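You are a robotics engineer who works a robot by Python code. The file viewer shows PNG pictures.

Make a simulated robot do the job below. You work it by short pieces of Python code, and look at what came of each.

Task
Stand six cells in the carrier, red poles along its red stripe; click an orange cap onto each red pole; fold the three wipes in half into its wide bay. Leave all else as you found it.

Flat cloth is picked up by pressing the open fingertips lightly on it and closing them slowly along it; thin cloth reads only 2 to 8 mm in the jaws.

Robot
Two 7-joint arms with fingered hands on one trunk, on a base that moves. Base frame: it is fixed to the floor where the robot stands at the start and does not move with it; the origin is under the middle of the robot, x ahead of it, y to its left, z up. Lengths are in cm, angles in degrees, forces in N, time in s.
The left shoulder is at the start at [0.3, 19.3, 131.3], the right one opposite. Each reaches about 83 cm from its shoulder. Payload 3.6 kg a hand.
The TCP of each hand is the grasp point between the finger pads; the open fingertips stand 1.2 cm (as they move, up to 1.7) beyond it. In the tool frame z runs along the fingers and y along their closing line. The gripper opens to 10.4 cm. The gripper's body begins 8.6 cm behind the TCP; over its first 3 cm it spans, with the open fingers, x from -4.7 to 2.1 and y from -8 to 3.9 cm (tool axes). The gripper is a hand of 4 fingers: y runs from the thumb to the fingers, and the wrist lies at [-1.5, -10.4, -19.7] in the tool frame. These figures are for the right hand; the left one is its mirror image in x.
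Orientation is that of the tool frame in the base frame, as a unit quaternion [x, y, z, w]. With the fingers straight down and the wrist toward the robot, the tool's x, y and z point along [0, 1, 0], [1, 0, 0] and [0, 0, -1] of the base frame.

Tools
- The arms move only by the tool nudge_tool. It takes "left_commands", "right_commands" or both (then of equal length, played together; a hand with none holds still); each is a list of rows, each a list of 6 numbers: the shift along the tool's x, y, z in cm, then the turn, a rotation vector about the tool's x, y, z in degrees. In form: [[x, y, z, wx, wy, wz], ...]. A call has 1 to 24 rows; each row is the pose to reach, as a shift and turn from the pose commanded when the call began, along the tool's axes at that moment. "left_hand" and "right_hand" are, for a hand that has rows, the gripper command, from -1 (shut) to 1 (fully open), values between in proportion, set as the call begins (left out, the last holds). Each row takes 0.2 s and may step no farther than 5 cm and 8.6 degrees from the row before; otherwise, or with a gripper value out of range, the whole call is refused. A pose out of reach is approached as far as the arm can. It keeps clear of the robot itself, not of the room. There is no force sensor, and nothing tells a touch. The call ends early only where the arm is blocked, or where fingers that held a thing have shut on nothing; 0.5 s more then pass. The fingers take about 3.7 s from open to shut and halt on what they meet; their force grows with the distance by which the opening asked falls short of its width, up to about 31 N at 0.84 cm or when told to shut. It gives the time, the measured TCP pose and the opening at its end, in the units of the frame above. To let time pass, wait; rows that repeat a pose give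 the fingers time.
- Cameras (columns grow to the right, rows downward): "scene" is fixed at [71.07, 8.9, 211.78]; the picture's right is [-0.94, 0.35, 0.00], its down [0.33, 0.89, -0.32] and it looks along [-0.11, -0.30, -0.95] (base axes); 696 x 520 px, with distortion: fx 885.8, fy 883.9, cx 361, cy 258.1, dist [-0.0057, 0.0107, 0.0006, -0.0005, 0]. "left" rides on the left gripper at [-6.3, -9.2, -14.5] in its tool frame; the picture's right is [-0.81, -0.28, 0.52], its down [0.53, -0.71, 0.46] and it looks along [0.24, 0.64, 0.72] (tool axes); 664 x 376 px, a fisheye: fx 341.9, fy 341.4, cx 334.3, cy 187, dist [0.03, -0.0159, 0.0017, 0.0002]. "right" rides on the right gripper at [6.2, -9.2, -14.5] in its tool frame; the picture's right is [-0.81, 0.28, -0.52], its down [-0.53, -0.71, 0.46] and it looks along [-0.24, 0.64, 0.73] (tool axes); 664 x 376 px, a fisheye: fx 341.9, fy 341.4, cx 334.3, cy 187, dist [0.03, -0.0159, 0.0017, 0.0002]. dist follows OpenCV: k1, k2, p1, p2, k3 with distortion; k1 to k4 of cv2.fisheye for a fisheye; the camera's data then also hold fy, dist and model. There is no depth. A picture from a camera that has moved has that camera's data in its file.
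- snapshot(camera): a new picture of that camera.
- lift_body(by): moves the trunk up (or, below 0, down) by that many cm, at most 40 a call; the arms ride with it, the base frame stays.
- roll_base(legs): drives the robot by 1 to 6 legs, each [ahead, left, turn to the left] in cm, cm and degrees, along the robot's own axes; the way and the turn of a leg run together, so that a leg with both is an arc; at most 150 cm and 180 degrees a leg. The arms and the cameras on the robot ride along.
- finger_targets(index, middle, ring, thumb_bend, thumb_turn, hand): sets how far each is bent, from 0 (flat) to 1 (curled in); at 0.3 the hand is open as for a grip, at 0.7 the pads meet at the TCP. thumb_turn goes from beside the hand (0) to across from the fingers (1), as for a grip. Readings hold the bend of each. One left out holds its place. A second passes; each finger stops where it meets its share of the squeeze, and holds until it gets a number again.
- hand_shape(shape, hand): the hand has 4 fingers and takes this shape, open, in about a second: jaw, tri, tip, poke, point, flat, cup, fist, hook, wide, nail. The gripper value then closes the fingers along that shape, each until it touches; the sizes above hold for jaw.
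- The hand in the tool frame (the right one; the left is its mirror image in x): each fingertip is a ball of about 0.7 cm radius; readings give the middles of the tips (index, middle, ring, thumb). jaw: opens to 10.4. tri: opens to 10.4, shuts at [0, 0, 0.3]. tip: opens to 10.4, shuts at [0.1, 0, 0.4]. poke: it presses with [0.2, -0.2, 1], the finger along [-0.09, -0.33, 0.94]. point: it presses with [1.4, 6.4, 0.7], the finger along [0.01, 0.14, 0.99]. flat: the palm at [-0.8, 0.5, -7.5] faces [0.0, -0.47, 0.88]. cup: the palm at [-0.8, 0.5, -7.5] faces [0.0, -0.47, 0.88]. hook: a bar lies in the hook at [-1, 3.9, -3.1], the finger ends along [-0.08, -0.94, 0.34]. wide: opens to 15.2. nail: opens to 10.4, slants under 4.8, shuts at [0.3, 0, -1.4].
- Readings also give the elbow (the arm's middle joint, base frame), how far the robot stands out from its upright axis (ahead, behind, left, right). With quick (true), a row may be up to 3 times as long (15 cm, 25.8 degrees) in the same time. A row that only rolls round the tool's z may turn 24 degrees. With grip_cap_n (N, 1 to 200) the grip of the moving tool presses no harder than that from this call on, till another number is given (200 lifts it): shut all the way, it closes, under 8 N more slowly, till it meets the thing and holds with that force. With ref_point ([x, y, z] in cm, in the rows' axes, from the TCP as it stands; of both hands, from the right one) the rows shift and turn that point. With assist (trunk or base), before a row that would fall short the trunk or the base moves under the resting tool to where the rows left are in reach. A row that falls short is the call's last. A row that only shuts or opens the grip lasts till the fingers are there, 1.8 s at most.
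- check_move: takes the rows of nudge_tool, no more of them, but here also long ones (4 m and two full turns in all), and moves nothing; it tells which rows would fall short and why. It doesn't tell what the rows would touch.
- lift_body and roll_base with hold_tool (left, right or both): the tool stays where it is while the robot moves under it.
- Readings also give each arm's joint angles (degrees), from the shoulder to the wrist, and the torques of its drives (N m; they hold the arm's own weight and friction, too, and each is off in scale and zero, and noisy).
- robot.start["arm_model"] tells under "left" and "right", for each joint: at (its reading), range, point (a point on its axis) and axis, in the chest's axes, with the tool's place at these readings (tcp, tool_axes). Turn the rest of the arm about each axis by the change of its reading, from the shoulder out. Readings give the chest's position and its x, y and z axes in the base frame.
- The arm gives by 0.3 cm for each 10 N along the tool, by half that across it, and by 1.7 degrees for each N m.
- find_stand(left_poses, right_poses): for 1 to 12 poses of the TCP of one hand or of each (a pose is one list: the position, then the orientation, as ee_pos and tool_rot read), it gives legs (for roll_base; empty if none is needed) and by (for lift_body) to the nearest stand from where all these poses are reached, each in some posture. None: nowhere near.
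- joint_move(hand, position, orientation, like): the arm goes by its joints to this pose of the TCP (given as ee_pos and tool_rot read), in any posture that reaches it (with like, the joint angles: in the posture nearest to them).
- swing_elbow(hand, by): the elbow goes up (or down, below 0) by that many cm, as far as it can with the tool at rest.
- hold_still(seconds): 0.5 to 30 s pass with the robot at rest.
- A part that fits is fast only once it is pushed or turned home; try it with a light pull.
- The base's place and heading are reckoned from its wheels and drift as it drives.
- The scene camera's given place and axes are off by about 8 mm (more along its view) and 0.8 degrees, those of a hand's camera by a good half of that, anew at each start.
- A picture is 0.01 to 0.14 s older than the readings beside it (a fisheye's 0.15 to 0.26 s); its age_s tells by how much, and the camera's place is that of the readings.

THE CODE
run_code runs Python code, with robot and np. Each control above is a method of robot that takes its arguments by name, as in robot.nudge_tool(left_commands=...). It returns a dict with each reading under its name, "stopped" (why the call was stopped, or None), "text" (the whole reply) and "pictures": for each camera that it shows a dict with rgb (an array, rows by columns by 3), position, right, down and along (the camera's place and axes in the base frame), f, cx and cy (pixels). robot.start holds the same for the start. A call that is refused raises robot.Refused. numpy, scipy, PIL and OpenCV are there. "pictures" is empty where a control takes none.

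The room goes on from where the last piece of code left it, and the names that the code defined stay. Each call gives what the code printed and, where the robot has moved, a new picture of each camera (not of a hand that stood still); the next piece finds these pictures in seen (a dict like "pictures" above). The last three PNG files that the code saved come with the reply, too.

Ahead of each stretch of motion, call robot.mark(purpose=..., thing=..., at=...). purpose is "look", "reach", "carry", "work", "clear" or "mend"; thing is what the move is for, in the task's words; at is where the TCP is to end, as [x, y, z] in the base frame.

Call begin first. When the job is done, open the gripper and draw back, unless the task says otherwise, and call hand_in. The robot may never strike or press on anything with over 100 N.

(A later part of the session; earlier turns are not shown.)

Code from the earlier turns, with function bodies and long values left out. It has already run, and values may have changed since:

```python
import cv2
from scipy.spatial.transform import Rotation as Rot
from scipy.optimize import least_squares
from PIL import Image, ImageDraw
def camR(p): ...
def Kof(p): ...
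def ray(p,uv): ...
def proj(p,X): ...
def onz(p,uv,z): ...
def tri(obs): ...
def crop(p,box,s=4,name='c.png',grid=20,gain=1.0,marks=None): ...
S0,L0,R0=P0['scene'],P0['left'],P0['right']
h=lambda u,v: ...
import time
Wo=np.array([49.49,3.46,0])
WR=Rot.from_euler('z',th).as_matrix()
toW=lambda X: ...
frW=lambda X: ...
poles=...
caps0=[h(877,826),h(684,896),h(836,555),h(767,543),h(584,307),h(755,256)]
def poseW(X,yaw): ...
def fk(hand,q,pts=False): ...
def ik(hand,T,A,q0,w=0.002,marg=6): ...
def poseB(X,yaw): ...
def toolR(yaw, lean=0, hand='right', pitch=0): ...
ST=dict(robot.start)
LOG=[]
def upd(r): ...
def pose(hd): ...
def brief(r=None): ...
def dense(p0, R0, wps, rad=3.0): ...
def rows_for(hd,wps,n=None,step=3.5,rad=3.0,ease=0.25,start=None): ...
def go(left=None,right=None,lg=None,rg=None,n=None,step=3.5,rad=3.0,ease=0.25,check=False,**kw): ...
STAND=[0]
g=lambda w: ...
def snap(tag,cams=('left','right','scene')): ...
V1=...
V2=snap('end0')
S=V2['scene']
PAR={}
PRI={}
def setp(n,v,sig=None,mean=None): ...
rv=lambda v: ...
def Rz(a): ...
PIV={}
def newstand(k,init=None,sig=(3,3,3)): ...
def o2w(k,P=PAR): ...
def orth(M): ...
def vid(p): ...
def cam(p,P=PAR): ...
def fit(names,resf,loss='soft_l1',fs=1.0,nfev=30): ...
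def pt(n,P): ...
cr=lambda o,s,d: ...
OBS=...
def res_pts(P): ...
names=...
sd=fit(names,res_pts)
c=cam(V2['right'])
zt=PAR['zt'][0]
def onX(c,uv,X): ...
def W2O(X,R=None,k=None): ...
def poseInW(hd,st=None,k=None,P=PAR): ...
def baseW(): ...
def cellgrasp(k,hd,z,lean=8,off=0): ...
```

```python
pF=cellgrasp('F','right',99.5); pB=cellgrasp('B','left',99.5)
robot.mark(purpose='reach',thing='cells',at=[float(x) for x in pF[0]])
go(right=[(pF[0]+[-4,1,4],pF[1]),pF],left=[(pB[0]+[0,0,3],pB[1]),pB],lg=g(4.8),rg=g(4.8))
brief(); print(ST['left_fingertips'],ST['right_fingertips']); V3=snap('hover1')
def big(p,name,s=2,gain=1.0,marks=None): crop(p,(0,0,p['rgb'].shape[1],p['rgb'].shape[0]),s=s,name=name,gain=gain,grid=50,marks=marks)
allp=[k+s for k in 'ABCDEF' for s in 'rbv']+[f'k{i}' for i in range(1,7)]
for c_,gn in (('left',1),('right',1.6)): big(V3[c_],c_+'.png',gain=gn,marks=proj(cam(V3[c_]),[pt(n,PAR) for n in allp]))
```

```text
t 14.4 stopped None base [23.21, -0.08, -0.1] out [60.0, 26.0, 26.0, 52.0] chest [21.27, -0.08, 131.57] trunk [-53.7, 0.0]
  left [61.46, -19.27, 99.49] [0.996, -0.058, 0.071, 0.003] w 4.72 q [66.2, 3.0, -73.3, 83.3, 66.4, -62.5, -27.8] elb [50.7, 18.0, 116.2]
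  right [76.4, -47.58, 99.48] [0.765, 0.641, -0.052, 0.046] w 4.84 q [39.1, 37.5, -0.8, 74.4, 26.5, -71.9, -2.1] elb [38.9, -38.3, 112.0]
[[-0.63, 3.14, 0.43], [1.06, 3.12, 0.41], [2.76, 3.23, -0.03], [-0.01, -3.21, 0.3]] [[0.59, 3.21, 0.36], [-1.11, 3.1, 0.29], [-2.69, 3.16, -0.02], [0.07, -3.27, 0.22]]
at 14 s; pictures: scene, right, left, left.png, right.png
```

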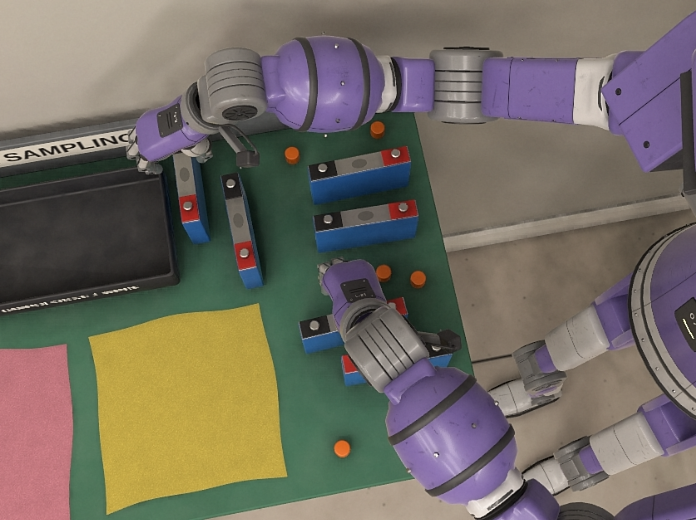

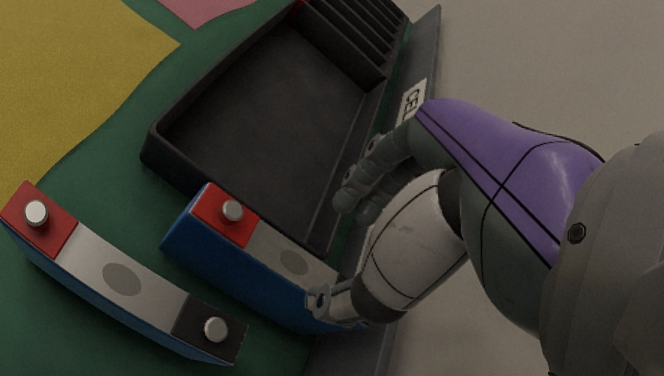

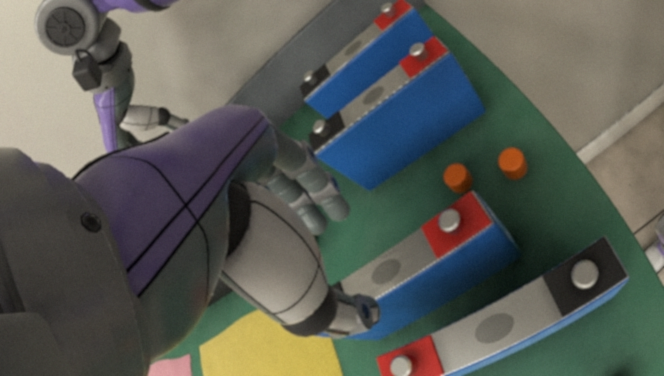

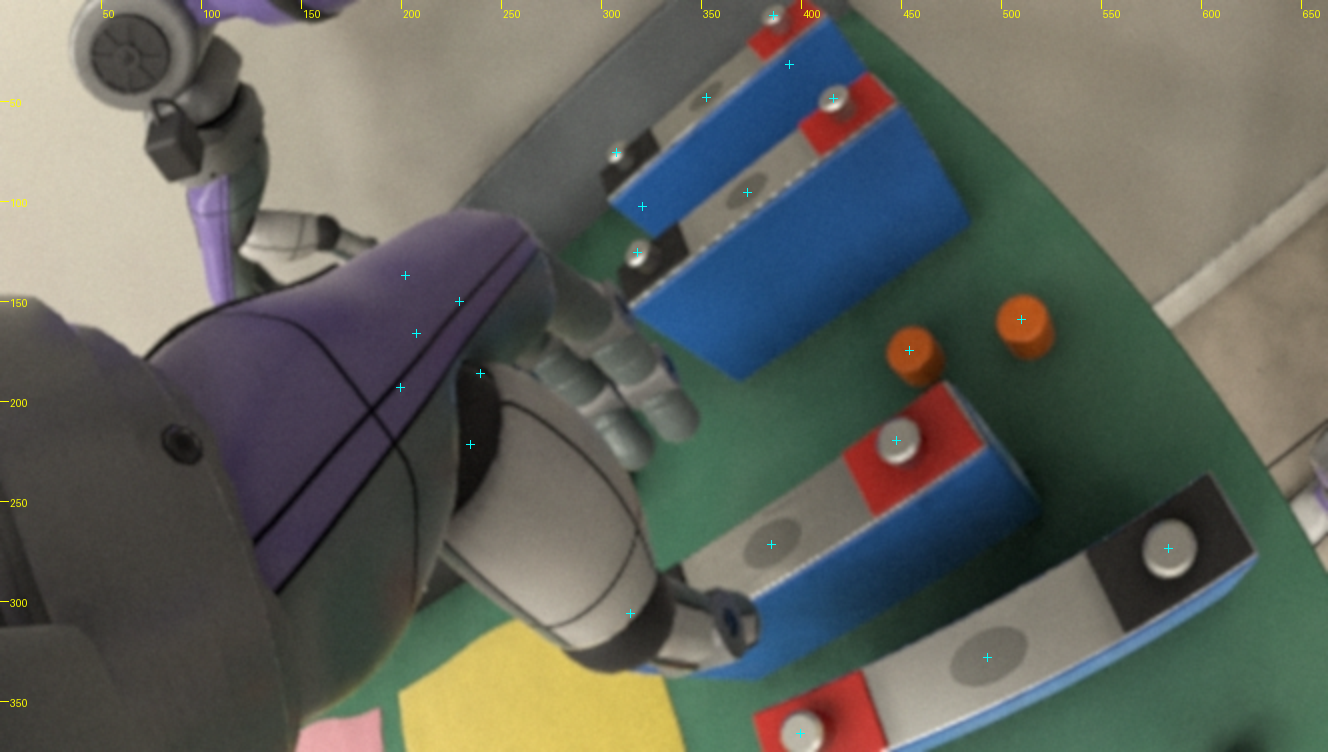

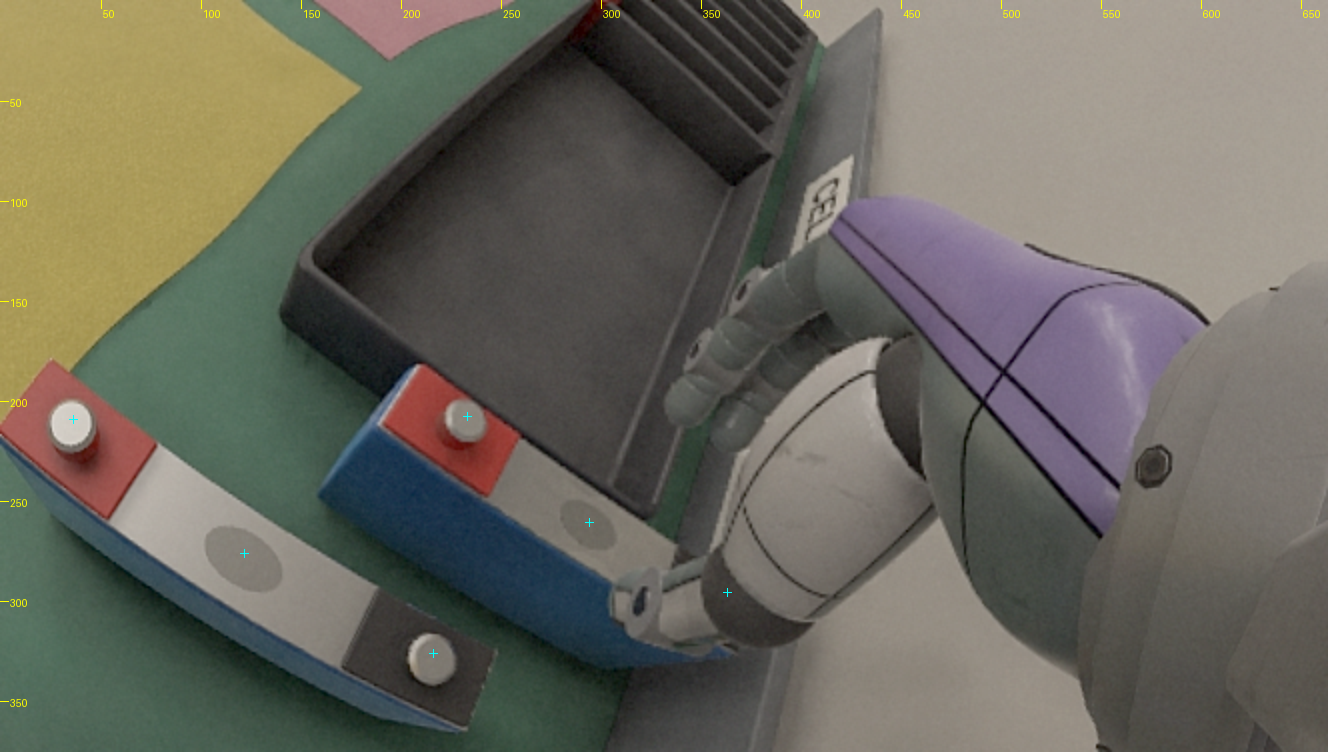

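```python
OBS+= [(V3['right'],cr((0,0),2,dict(Er=(71,422),Ev=(243,558),Eb=(432,659),Fr=(466,421),Fv=(587,524),y1=(361,89)))),
       (V3['left'],cr((0,0),2,dict(Dr=(772,16),Dv=(705,97),Db=(616,153),Cr=(833,98),Cv=(747,191),Cb=(637,252),Br=(897,440),Bv=(772,543),Ab=(1169,548),Av=(988,655),Ar=(802,734),k3=(1022,317),k4=(911,349))))]
names=['m_left','m_right','m_scene','s1','zt','cell','pole','caph','y1','y2','y4']+['c'+k for k in 'ABCDEF']+[f'k{i}' for i in range(1,7)]+[f'v{vid(p)}' for p,_ in OBS[1:]]
sd=fit(names,res_pts)
for n in names[:17]: print(n,PAR[n],sd[n])
print(np.std(res_pts(PAR))*.5)
def camTool(p,P=PAR):
    c=cam(p,P); T,R=poseInW(p['cam'],p['st'],p['stand'],P); d=dict(c); d['position']=R.T@(c['position']-T)
    for k in('right','down','along'): d[k]=R.T@c[k]
    return d
ct=camTool(V3['right']); print(ct['position'])
for n,uv,x in [('DIP',(347.5,175.5),1.3),('PIP',(371,145),1.4),('tip',(342,203),0.6),('IP',(320,299.5),0.8),('thMCP',(372,305),0.0)]: print(n,onX(ct,uv,x))
crop(V3['right'],(280,90,480,350),s=5,gain=1.8,name='c.png',marks=proj(ct,np.array(ST['right_fingertips'])))
crop(V3['left'],(220,100,420,360),s=5,name='c2.png',marks=proj(camTool(V3['left']),np.array(ST['left_fingertips'])))
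```

```text
m_left [-0.25 -0.27  0.13 -0.34 -0.14  0.15] [0.14 0.11 0.16 0.11 0.11 0.12]
m_right [-0.25  0.29 -0.26 -0.49 -0.49 -0.05] [0.14 0.14 0.16 0.11 0.11 0.13]
m_scene [ 0.06  0.15  0.82 -0.59  0.25  0.66] [0.41 0.41 0.31 0.19 0.19 0.15]
s1 [0.01 0.15 0.05] [0.12 0.12 0.1 ]
zt [85.23] [0.25]
cell [14.2   2.5   9.32] [1.   1.   0.11]
pole [5.3  1.13] [0.02 0.02]
caph [1.91] [0.11]
y1 [27.48 28.72] [0.14 0.17]
y2 [ 2.19 28.5 ] [0.14 0.16]
y4 [27.3  53.16] [0.19 0.21]
cA [14.12 10.75 89.27] [0.09 0.1  0.23]
cB [ 20.26  15.5  -87.45] [0.1  0.11 0.25]
cC [ 34.44  10.87 -91.63] [0.11 0.11 0.24]
cD [ 42.49  10.18 -88.83] [0.13 0.12 0.36]
cE [  37.27   28.43 -179.  ] [0.14 0.13 0.26]
cF [  45.74   34.89 -180.17] [0.17 0.16 0.44]
16.09618617361109
[  6.3   -9.59 -14.4 ]
DIP [ 1.3   3.63 -0.67]
PIP [ 1.4   4.53 -2.79]
tip [0.6  2.64 0.5 ]
IP [ 0.8 -4.2 -1.5]
thMCP [ 0.   -4.67 -4.39]
at 14 s; pictures: c.png, c2.png
```

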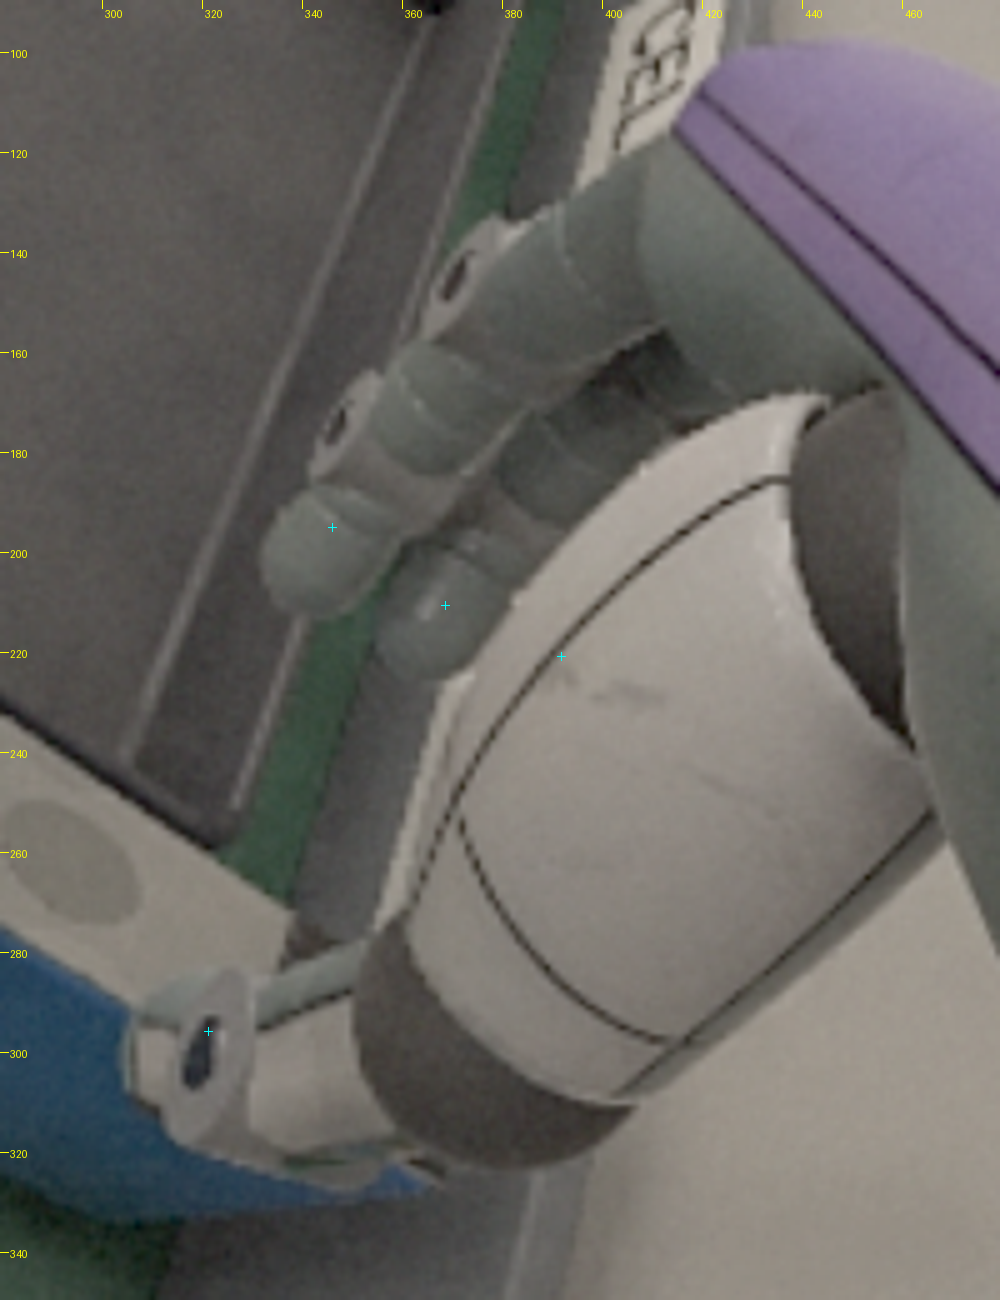

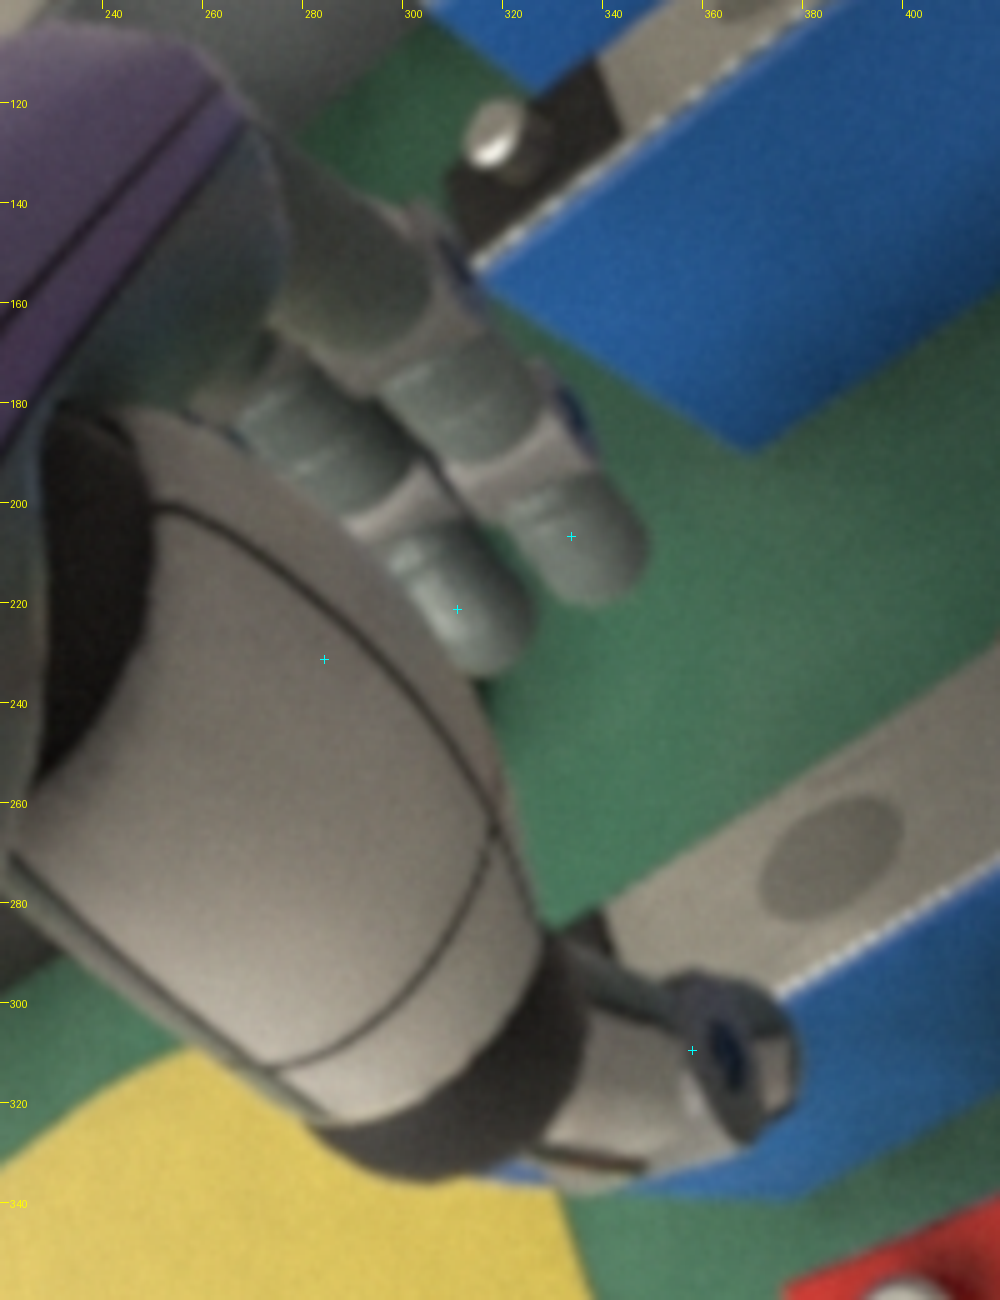

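```python
d=OBS[-2][1]; d['y4']=d.pop('y1')
sd=fit(names,res_pts)
for n in names[:17]: print(n,PAR[n],sd[n])
print(np.std(res_pts(PAR))*.5)
for c_ in('left','right'):
    ct=camTool(V3[c_]); print(c_,ct['position'],proj(ct,np.array(ST[c_+'_fingertips'])))
crop(V3['right'],(130,0,420,270),s=5,gain=2.2,name='c.png')
```

```text
m_left [-0.26 -0.27  0.1  -0.29 -0.14  0.18] [0.14 0.11 0.16 0.11 0.11 0.12]
m_right [-0.27  0.31 -0.29 -0.43 -0.47  0.04] [0.13 0.14 0.16 0.11 0.11 0.13]
m_scene [-0.09  0.4   0.97 -0.47  0.34  0.68] [0.4  0.41 0.31 0.19 0.18 0.15]
s1 [-0.01  0.13  0.04] [0.12 0.12 0.1 ]
zt [85.55] [0.24]
cell [14.2   2.5   9.07] [1.   1.   0.09]
pole [5.29 1.12] [0.02 0.02]
caph [1.68] [0.09]
y1 [27.43 28.23] [0.14 0.14]
y2 [ 2.27 28.41] [0.14 0.15]
y4 [27.3  52.93] [0.18 0.2 ]
cA [14.13 10.73 89.21] [0.09 0.1  0.23]
cB [ 20.27  15.48 -87.49] [0.1  0.1  0.25]
cC [ 34.43  10.83 -91.67] [0.11 0.11 0.24]
cD [ 42.46  10.14 -88.87] [0.12 0.12 0.36]
cE [  37.26   28.41 -179.03] [0.14 0.13 0.25]
cF [  45.72   34.84 -180.39] [0.17 0.15 0.43]
0.3986162432017916
left [ -6.24  -8.88 -14.56] [[334.13 206.91]
 [311.26 221.63]
 [284.78 231.49]
 [358.36 309.62]]
right [  6.32  -9.62 -14.4 ] [[345.99 195.23]
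 [368.62 210.72]
 [391.72 220.97]
 [321.56 295.9 ]]
at 14 s; pictures: c.png
```

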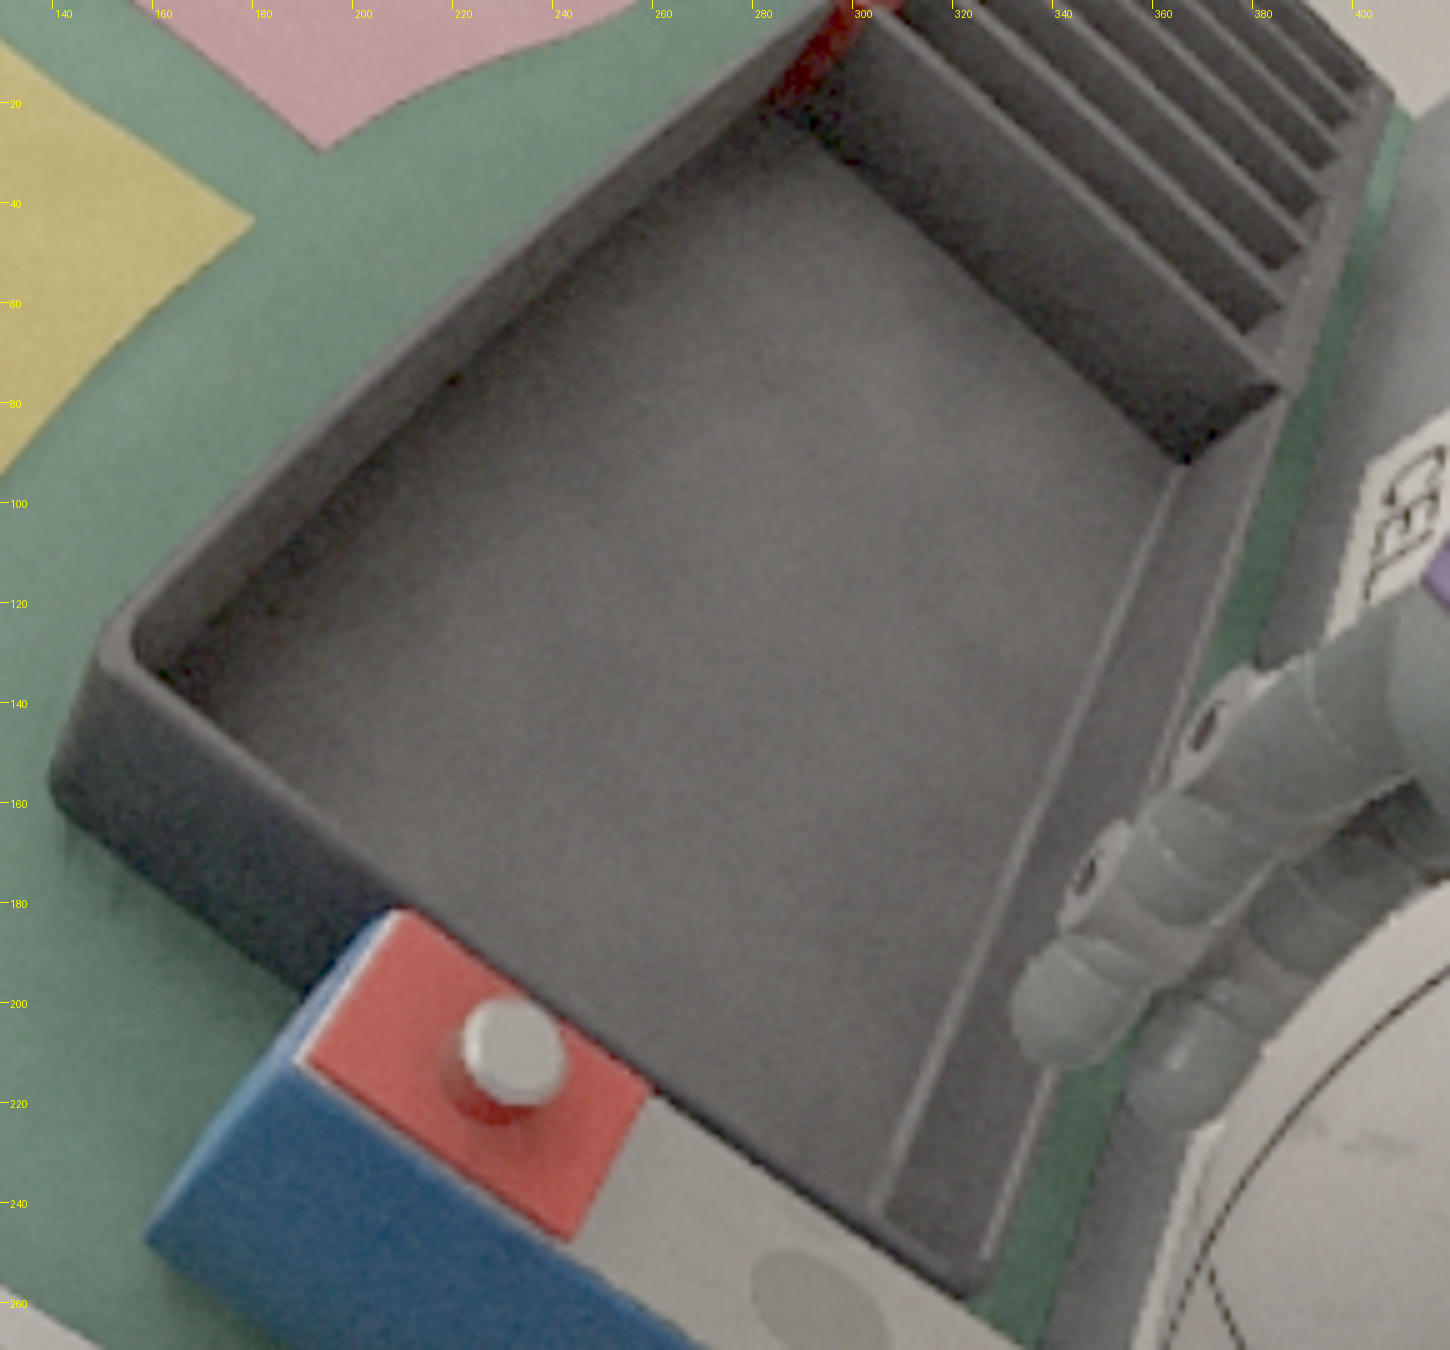

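```python
pF=cellgrasp('F','right',93.5); pB=cellgrasp('B','left',93.5)
robot.mark(purpose='reach',thing='cells',at=[float(x) for x in pF[0]])
go(right=[pF],left=[pB],lg=g(4.0),rg=g(4.0),n=5)
brief()
Z=[[0.]*6]
r=upd(robot.nudge_tool(left_commands=Z,right_commands=Z,left_hand=-1,right_hand=-1)); print(r['text'])
V4=snap('grip1')
```

```text
t 16.1 stopped None base [23.21, -0.08, -0.1] out [60.0, 26.0, 26.0, 52.0] chest [21.27, -0.08, 131.57] trunk [-53.7, 0.0]
  left [61.4, -19.26, 93.48] [0.996, -0.062, 0.07, 0.006] w 3.96 q [60.9, 2.2, -75.5, 77.1, 65.0, -56.6, -33.9] elb [49.1, 17.5, 113.6]
  right [76.29, -47.52, 93.52] [0.765, 0.641, -0.054, 0.043] w 3.92 q [36.5, 35.0, -1.5, 67.9, 25.3, -63.3, -3.3] elb [38.4, -37.2, 110.6]
t: 17.8
left_ee_pos: [61.44, -19.25, 93.49]
left_tool_rot: [0.996, -0.063, 0.07, 0.006]
left_width: 1.92
left_shape: jaw
left_bend: [0.63, 0.62, 0.62, 0.61, 1.0]
left_fingertips: [[-0.66, 1.72, 0.39], [1.12, 1.76, 0.41], [2.72, 1.68, -0.05], [-0.05, -1.92, 0.31]]
left_joint angles: [61.0, 2.2, -75.5, 77.0, 65.1, -56.6, -34.2]
left_joint torques: [13.99, -3.22, 4.27, 3.72, 0.22, 0.12, 0.27]
left_elbow: [49.1, 17.5, 113.7]
right_ee_pos: [76.35, -47.46, 93.57]
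right_tool_rot: [0.763, 0.643, -0.053, 0.042]
right_width: 1.84
right_shape: jaw
right_bend: [0.63, 0.62, 0.62, 0.62, 1.0]
right_fingertips: [[0.29, 1.68, 0.4], [-1.1, 1.8, 0.35], [-2.68, 1.67, 0.11], [-0.06, -1.79, 0.36]]
right_joint angles: [36.5, 35.1, -1.5, 67.8, 25.7, -63.3, -3.7]
right_joint torques: [12.96, 9.3, 5.52, 6.54, -0.39, 0.3, 0.11]
right_elbow: [38.4, -37.2, 110.6]
left joints allow a turn about the tool's z of: [50.0, -110.0]
right joints allow a turn about the tool's z of: [90.0, -50.0]
trunk travel left (down, up): [-53.7, 0.0]
robot x, y, heading: [23.21, -0.08, -0.1]
stands out: [59.0, 26.0, 26.0, 52.0]
chest position: [21.29, -0.07, 131.57]
chest axes: [[0.9932, -0.0021, -0.1164], [0.0021, 1.0, 0.0], [0.1164, -0.0002, 0.9932]]
at 18 s; pictures: scene, right, left
```

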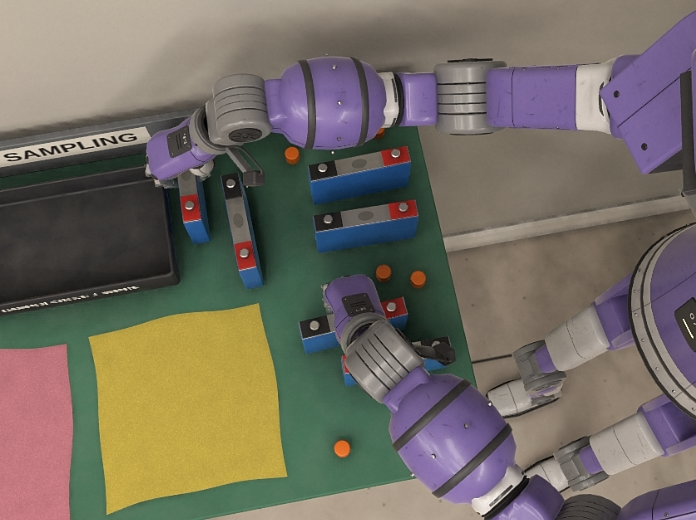

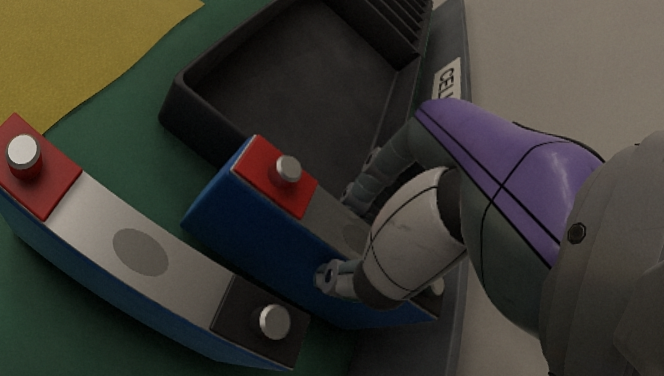

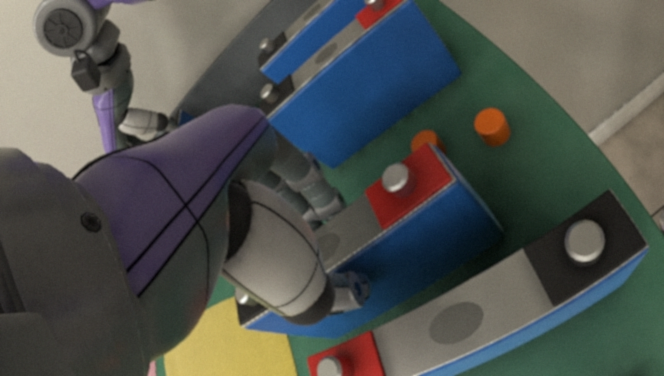

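```python
from scipy.ndimage import map_coordinates,gaussian_filter1d
setp('cell',[14.0,2.3,9.07],1); setp('celld',[3.3,1.15,0.7,0.6],.5)  # patch start, vent axes, pole radius
def seg(a,b,n,m=0.08):
    a=np.array(a,float);b=np.array(b,float); t=np.linspace(m,1-m,n)[:,None]; d=(b-a)/np.linalg.norm(b-a)
    return a+(b-a)*t,np.tile(d,(n,1))
def circ(c,r1,r2,n):
    a=np.linspace(0,2*np.pi,n,endpoint=False); T=np.c_[-r1*np.sin(a),r2*np.cos(a),0*a]
    return np.array(c,float)+np.c_[r1*np.cos(a),r2*np.sin(a),0*a],T/np.linalg.norm(T,axis=1)[:,None]
_cc={}
def cell_local(P):
    key=(*P['cell'],*P['celld'],*P['pole'])
    if key in _cc: return _cc[key]
    L,T,H=P['cell']; a,e1,e2,rp=P['celld']; pd,hp=P['pole']; l,t=L/2,T/2; E=[]
    for s in(1,-1):
        E+=[seg((-l,s*t,H),(l,s*t,H),16,.03),seg((s*l,-t,H),(s*l,t,H),4,.2),seg((s*a,-t,H),(s*a,t,H),5,.2),circ((s*pd,0,H+hp),rp,rp,12),seg((-l,s*t,0),(l,s*t,0),10),seg((s*l,-t,0),(s*l,t,0),3,.25)]
        for s2 in(1,-1): E.append(seg((s*l,s2*t,0),(s*l,s2*t,H),8,.1))
    E.append(circ((0,0,H),e1,e2,14))
    if len(_cc)>200: _cc.clear()
    _cc[key]=(np.vstack([e[0] for e in E]),np.vstack([e[1] for e in E])); return _cc[key]
def objpose(n,P):
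    v=P[n]
    if len(v)==3: return Rz(v[2]),np.r_[v[:2],P['zt'][0]]
    if len(v)==4: return Rz(v[2]),np.r_[v[:2],P['zt'][0]+v[3]]
    return Rz(v[5])@rv([v[3],v[4],0]),v[:3]
def cellmodel(n):
    def f(P):
        R,t=objpose(n,P); X,T=cell_local(P); return X@R.T+t,T@R.T
    return f
def cellbox(n,P=PAR):
    R,t=objpose(n,P); L,T,H=P['cell']; pd,hp=P['pole']; r=P['celld'][3]*.75
    return [(R,t+R[:,2]*H/2,np.array([L,T,H])/2-.04)]+[(R,t+R@[s*pd,0,H+hp/2-.05],np.array([r,r,hp/2-.05])) for s in(1,-1)]
def occl(o,X,boxes):
    hid=np.zeros(len(X),bool)
    for R,c,hs in boxes:
        a=R.T@(o-c); d=(X-o)@R; d=np.where(abs(d)<1e-9,1e-9,d)
        t1=(-hs-a)/d; t2=(hs-a)/d; tn=np.minimum(t1,t2).max(1); tf=np.maximum(t1,t2).min(1)
        hid|=(tn<tf)&(tn<0.999)&(tf>0)
    return hid
def handmask(p):
    if 'mask' in p: return p['mask']
    H,W=p['rgb'].shape[:2]; m=np.zeros((H,W),np.uint8)
    if p['cam']!='scene':
        poly=np.array([(664,124),(612,145),(510,116),(450,92),(420,96),(400,125),(410,165),(380,190),(356,240),(346,290),(380,325),(410,315),(468,265),(500,315),(545,345),(545,376),(664,376)],float)
        if p['cam']=='left': poly=np.c_[680-poly[:,0],poly[:,1]+6]; poly[[0,-1],0]=0
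        cv2.fillPoly(m,[poly.astype(np.int32)],1)
        ct=camTool(p); tips=np.array(p['st'][p['cam']+'_fingertips']); sx=1 if p['cam']=='right' else -1
        def cap(a,b,r):
            for s in np.linspace(0,1,10):
                X=a+(b-a)*s; u=proj(ct,X); cv2.circle(m,(int(u[0]),int(u[1])),int(r*342/np.linalg.norm(X-ct['position']))+2,1,-1)
        for t in tips[:3]:
            k=np.array([t[0]+.2*sx,max(t[1]+1.0,3.9),-2.8]); cap(t,k,1.0); cap(k,np.array([k[0],3,-7]),1.15)
        t=tips[3]; k=np.array([0,min(t[1]-.5,-3.2),-1.6]); cap(t,k,1.0); k2=np.array([0,min(t[1]+.5,-3.9),-4.4]); cap(k,k2,1.1); cap(k2,np.array([0,-4,-8]),1.4)
    p['mask']=m; return m
def measure(p,model,boxes=(),R=3.0,thr=6,kind='edge',excl=(),sel=None):
    c=cam(p); X,T=model(PAR); uv=proj(c,X); t=proj(c,X+T*.05)-uv; tl=np.linalg.norm(t,axis=1); t/=np.maximum(tl,1e-9)[:,None]; n=np.c_[-t[:,1],t[:,0]]
    H,W=p['rgb'].shape[:2]; ok=(uv[:,0]>5)&(uv[:,0]<W-6)&(uv[:,1]>5)&(uv[:,1]<H-6)&~occl(c['position'],X,boxes)&(((X-c['position'])@c['along'])>0)
    ii=np.clip(uv.round().astype(int),0,[W-1,H-1]); ok&=handmask(p)[ii[:,1],ii[:,0]]==0
    for x0,y0,x1,y1 in list(excl)+list(p.get('excl',[])): ok&=~((uv[:,0]>x0)&(uv[:,0]<x1)&(uv[:,1]>y0)&(uv[:,1]<y1))
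    if sel is not None: ok&=sel
    idx=np.where(ok)[0]
    if len(idx)==0: return None
    s=np.arange(-R-3,R+3.01,.25); im=p['rgb'].astype(float)*(110/max(p['rgb'].mean(),1))
    G=uv[idx,None,None,:]+n[idx,None,None,:]*s[None,:,None,None]+t[idx,None,None,:]*np.array([-1,0,1.])[None,None,:,None]
    pr=np.stack([map_coordinates(im[...,k],[G[...,1],G[...,0]],order=1,mode='nearest').mean(2) for k in range(3)],2)
    if kind=='edge': gr=np.linalg.norm(gaussian_filter1d(pr,2.5,axis=1,order=1),axis=2)*4
    else: gr=-gaussian_filter1d(pr.mean(2),4,axis=1,order=2)*16*3
    pk=(gr>=np.roll(gr,1,1))&(gr>np.roll(gr,-1,1))&(abs(s)<=R)[None]
    sc=np.where(pk,gr*np.exp(-.5*(s/R)**2)[None],0); j=sc.argmax(1); a=np.arange(len(idx)); good=(sc[a,j]>0)&(gr[a,j]>thr)
    j=np.clip(j,1,len(s)-2); y0,y1,y2=gr[a,j-1],gr[a,j],gr[a,j+1]; off=s[j]+.25*.5*(y0-y2)/np.minimum(y0-2*y1+y2,-1e-9)
    idx=idx[good]
    if len(idx)==0: return None
    return dict(p=p,model=model,idx=idx,n=n[idx],q=uv[idx]+n[idx]*off[good,None])
def res_edges(M,P,sig=0.7):
    cams={};mods={};out=[]
    for m in M:
        i=id(m['p']); j=id(m['model'])
        if i not in cams: cams[i]=cam(m['p'],P)
        if j not in mods: mods[j]=m['model'](P)[0]
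        out.append(((proj(cams[i],mods[j][m['idx']])-m['q'])*m['n']).sum(1)/sig)
    return np.concatenate(out) if out else np.zeros(0)
def overlay(p,M,name,box=None,s=2,gain=1.0,extra=None):
    H,W=p['rgb'].shape[:2]; box=box or (0,0,W,H); I=crop(p,box,s=s,name=name,gain=gain,grid=50 if s<4 else 20,marks=extra); d=ImageDraw.Draw(I); c=cam(p)
    for m in M:
        if m['p'] is p:
            uv=proj(c,m['model'](PAR)[0][m['idx']]); e=abs(((uv-m['q'])*m['n']).sum(1))
            for (u,v),ee in zip(uv,e):
                X=(u-box[0]+.5)*s;Y=(v-box[1]+.5)*s; d.ellipse([X-1.5,Y-1.5,X+1.5,Y+1.5],fill=(0,255,0) if ee<1 else (255,0,255))
    I.save(name)
CM={k:cellmodel('c'+k) for k in 'ABCDEF'}
V2['right']['excl']=[(180,0,290,95)]; V1['left']['excl']=[(210,0,390,135)]; V2['left']['excl']=[(210,0,390,135)]
views=[S0,L0,R0,V1['left'],V2['left'],V2['right'],V3['left'],V3['right'],V4['left'],V4['right']]
names=['m_left','m_right','m_scene','s1','zt','cell','celld','pole','caph','y1','y2','y4']+['c'+k for k in 'ABCDEF']+[f'k{i}' for i in range(1,7)]+[f'v{vid(p)}' for p in views[1:]]
t0=time.time()
for Rr in (4,2.5,2):
    bx=sum([cellbox('c'+k) for k in 'ABCDEF'],[])
    M0=[m for p in views for k in 'ABCDEF' for m in [measure(p,CM[k],bx,R=Rr)] if m and not (p['tag']=='grip1' and k in 'BF')]
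    sd=fit(names,lambda P:np.r_[res_edges(M0,P),res_pts(P)*.5],loss='cauchy',nfev=6)
print(time.time()-t0)
for n in names[:18]: print(n,PAR[n],sd[n])
print(np.median(abs(res_edges(M0,PAR)))*.7,len(res_edges(M0,PAR)))
overlay(V4['right'],M0,'right.png',gain=1.7); overlay(V3['left'],M0,'left.png'); overlay(V2['right'],M0,'c.png',gain=1.6)
```

```text
7.422209024429321
m_left [-0.19 -0.23  0.13 -0.22 -0.12  0.17] [0.12 0.09 0.15 0.08 0.06 0.08]
m_right [-0.35  0.37 -0.34 -0.34 -0.38  0.22] [0.11 0.11 0.15 0.07 0.07 0.09]
m_scene [ 0.1   0.23  0.87 -0.49  0.26  0.68] [0.2  0.2  0.24 0.09 0.09 0.11]
s1 [-0.02  0.03  0.02] [0.07 0.08 0.06]
zt [85.59] [0.2]
cell [14.69  2.55  9.03] [0.02 0.01 0.02]
celld [3.41 1.1  0.7  0.64] [0.01 0.01 0.01 0.  ]
pole [5.29 1.09] [0.01 0.01]
caph [1.7] [0.08]
y1 [27.51 28.19] [0.13 0.13]
y2 [ 2.38 28.38] [0.16 0.15]
y4 [27.38 53.  ] [0.17 0.16]
cA [14.21 10.7  89.22] [0.07 0.06 0.13]
cB [ 20.33  15.44 -87.68] [0.08 0.07 0.13]
cC [ 34.5   10.79 -91.86] [0.08 0.07 0.13]
cD [ 42.51  10.07 -89.27] [0.08 0.08 0.14]
cE [  37.4   28.4 -178.9] [0.11 0.09 0.13]
cF [  45.85   34.83 -180.99] [0.12 0.1  0.15]
0.2788705565738445 3558
at 18 s; pictures: right.png, left.png, c.png
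```

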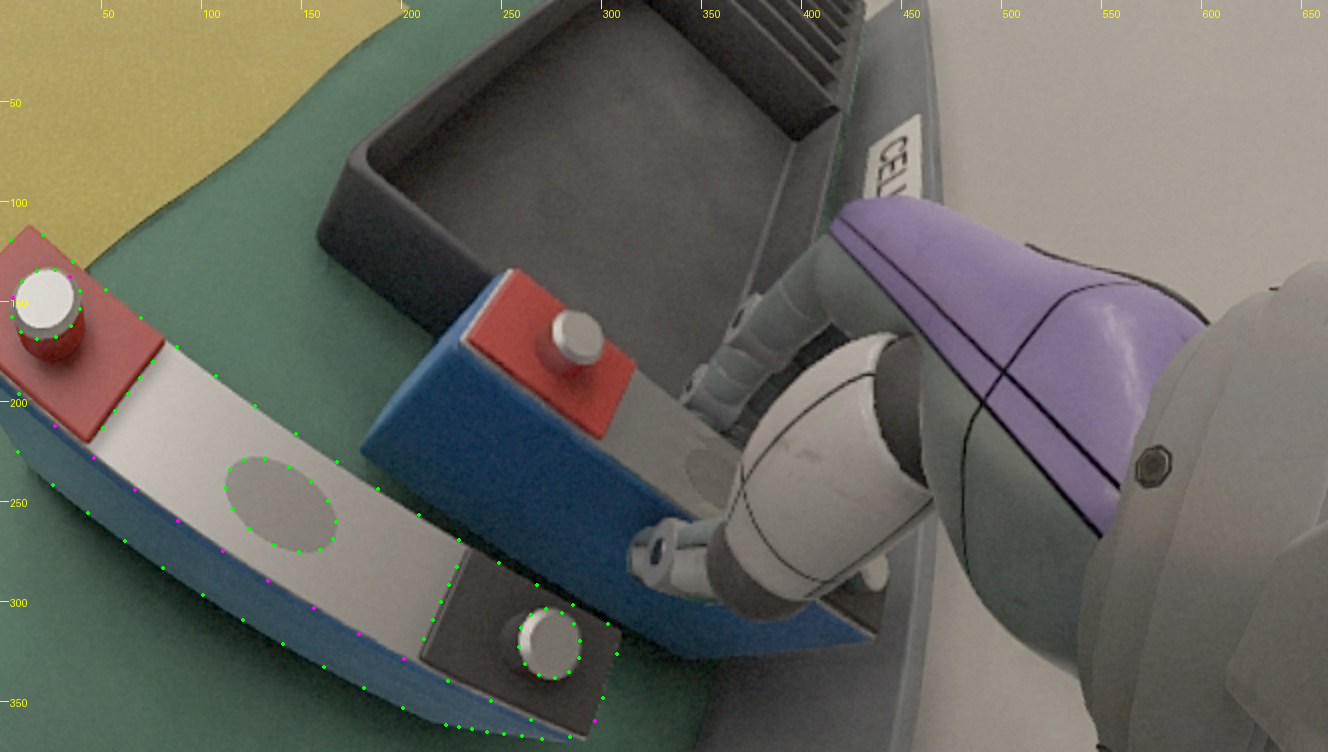

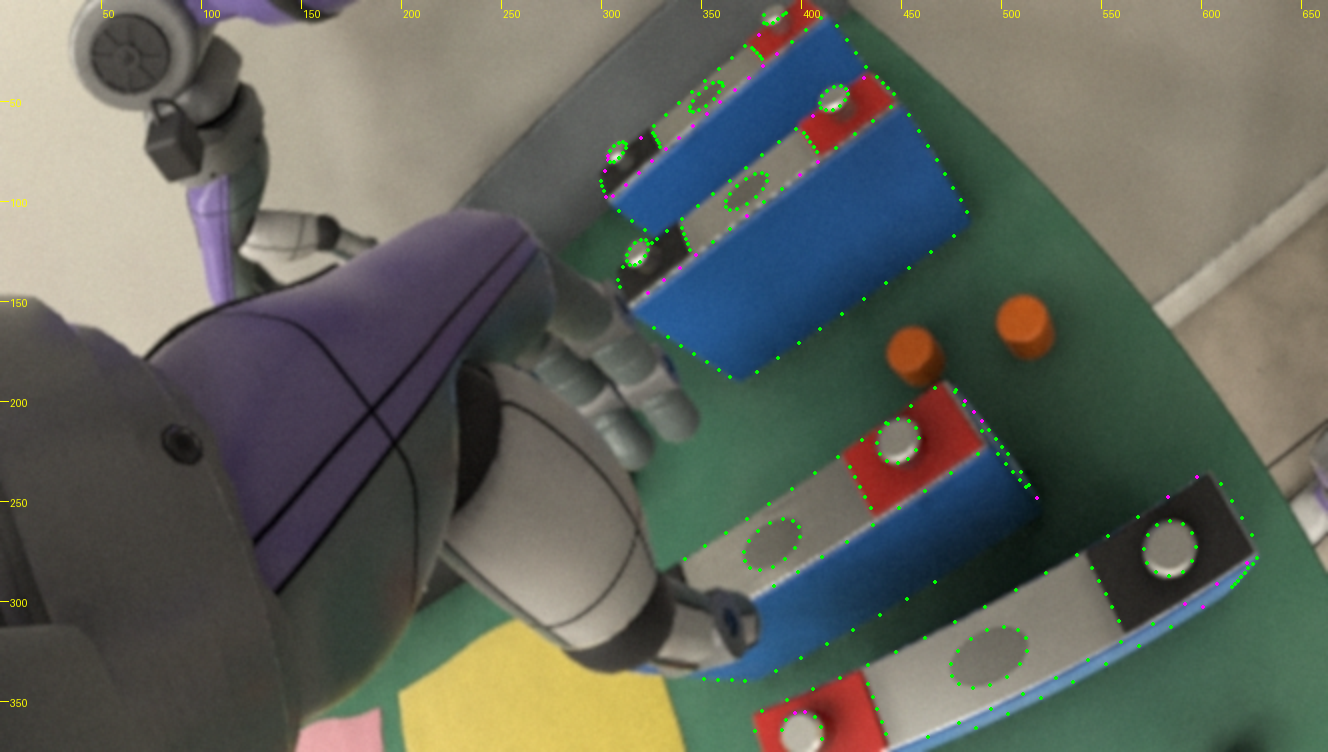

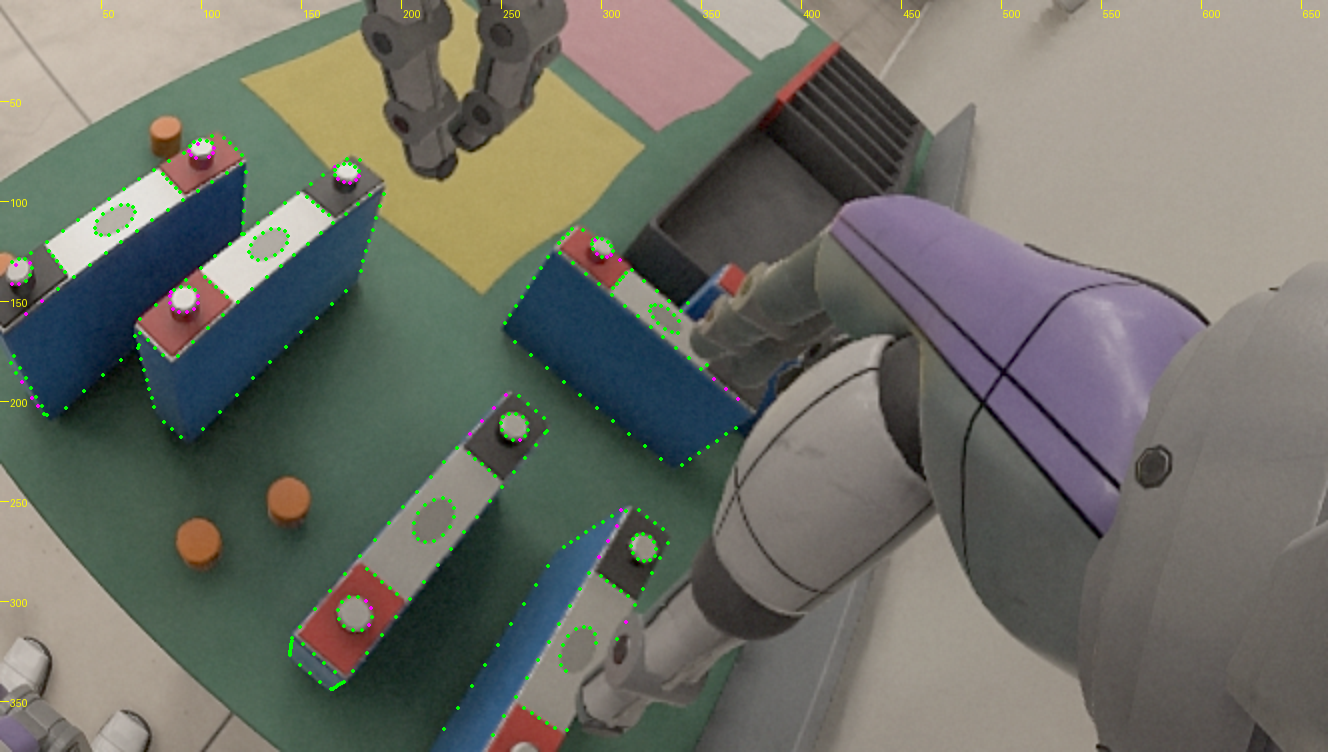

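```python
pl,Rl=pose('left'); pr,Rr=pose('right')
robot.mark(purpose='carry',thing='cells',at=[float(x) for x in pr+[0,0,12.5]])
r=go(left=[(pl+[0,0,12.5],Rl)],right=[(pr+[0,0,12.5],Rr)],n=7,ease=.35); brief(); print(ST['left_joint torques'],ST['right_joint torques'],ST['left_fingertips'],ST['right_fingertips'])
V5=snap('lift1')
def held(hd,p,init,name=None,excl=()):
    # fit the held cell's pose (world) in one picture, then give it in the tool frame
    n='h_'+hd; T,R=poseInW(hd,p['st'],p['stand']); Rc=R@init[0]; tc=R@init[1]+T
    yaw=np.degrees(np.arctan2(Rc[1,0],Rc[0,0])); v=np.degrees(Rot.from_matrix(Rz(-yaw)@Rc).as_rotvec())
    setp(n,np.r_[tc,v[0],v[1],yaw+v[2]],[.6,.6,.6,4,4,4]); mod=cellmodel(n)
    for Rr in (8,5,3,2,2):
        M=[measure(p,mod,cellbox(n),R=Rr,excl=excl)]; s=fit([n],lambda P:res_edges(M,P),loss='cauchy',nfev=8,fs=max(1,Rr/2))
    Rc,tc=objpose(n,PAR); print(hd,'held',PAR[n],s[n],'n',len(M[0]['idx']),'med',np.median(abs(res_edges(M,PAR))).round(2))
    if name: overlay(p,M,name,gain=1.7 if hd=='right' else 1)
    out=(R.T@Rc,R.T@(tc-T)); print('   in tool: top centre',out[1]+out[0][:,2]*PAR['cell'][2],'u',out[0][:,0].round(3),'up',out[0][:,2].round(3)); return out
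def rel(hd,k,p):
    T,R=poseInW(hd,p['st'],p['stand']); Rc,tc=objpose('c'+k,PAR); return R.T@Rc,R.T@(tc-T)
HELD={}
for hd,k in(('left','B'),('right','F')):
    a=held(hd,V4[hd],rel(hd,k,V4[hd])); HELD[hd]=held(hd,V5[hd],a,hd+'.png')
```

```text
t 20.4 stopped None base [23.21, -0.08, -0.1] out [59.0, 26.0, 26.0, 52.0] chest [21.38, -0.14, 131.55] trunk [-53.7, 0.0]
  left [61.42, -19.16, 105.97] [0.996, -0.062, 0.07, 0.006] w 1.8 q [72.1, 3.2, -70.0, 87.5, 70.4, -68.3, -23.8] elb [52.2, 18.1, 119.2]
  right [76.4, -47.56, 105.97] [0.765, 0.641, -0.054, 0.042] w 1.8 q [44.9, 39.8, -1.1, 78.4, 28.0, -81.6, -1.6] elb [40.3, -39.3, 114.2]
[17.42, -2.94, 8.42, 4.32, 0.16, 1.25, 0.21] [17.77, 9.18, 7.36, 10.13, -0.14, 1.68, 0.09] [[-0.51, 1.73, 0.39], [1.1, 1.58, 0.36], [2.75, 1.57, 0.04], [-0.16, -1.88, 0.26]] [[0.01, 1.67, 0.26], [-1.17, 1.64, 0.4], [-2.82, 1.48, 0.02], [-0.09, -1.9, 0.19]]
left held [ 20.3   15.37  85.82   0.67  -0.05 -87.65] [0.03 0.02 0.06 0.21 0.15 0.2 ] n 63 med 0.45
   in tool: top centre [ 0.07 -0.21 -1.37] u [-0.99  0.   -0.14] up [ 0.14 -0.01 -0.99]
left held [ 20.36  15.45  97.96   0.74   0.72 -83.46] [0.02 0.02 0.05 0.18 0.15 0.17] n 67 med 0.48
   in tool: top centre [ 0.01 -0.06 -1.04] u [-0.99  0.07 -0.13] up [ 0.13 -0.01 -0.99]
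right held [ 45.78  34.77  85.78  -1.48  -0.36 179.49] [0.02 0.02 0.04 0.16 0.12 0.14] n 75 med 0.47
   in tool: top centre [-0.23 -0.31 -1.22] u [ 0.99  0.   -0.14] up [-0.14 -0.03 -0.99]
right held [ 46.07  34.77  98.2   -0.92  -0.19 172.78] [0.02 0.02 0.03 0.15 0.11 0.14] n 76 med 0.6
   in tool: top centre [-0.39 -0.3  -1.22] u [ 0.98  0.12 -0.14] up [-0.14 -0.02 -0.99]
at 20 s; pictures: scene, right, left, left.png, right.png
```

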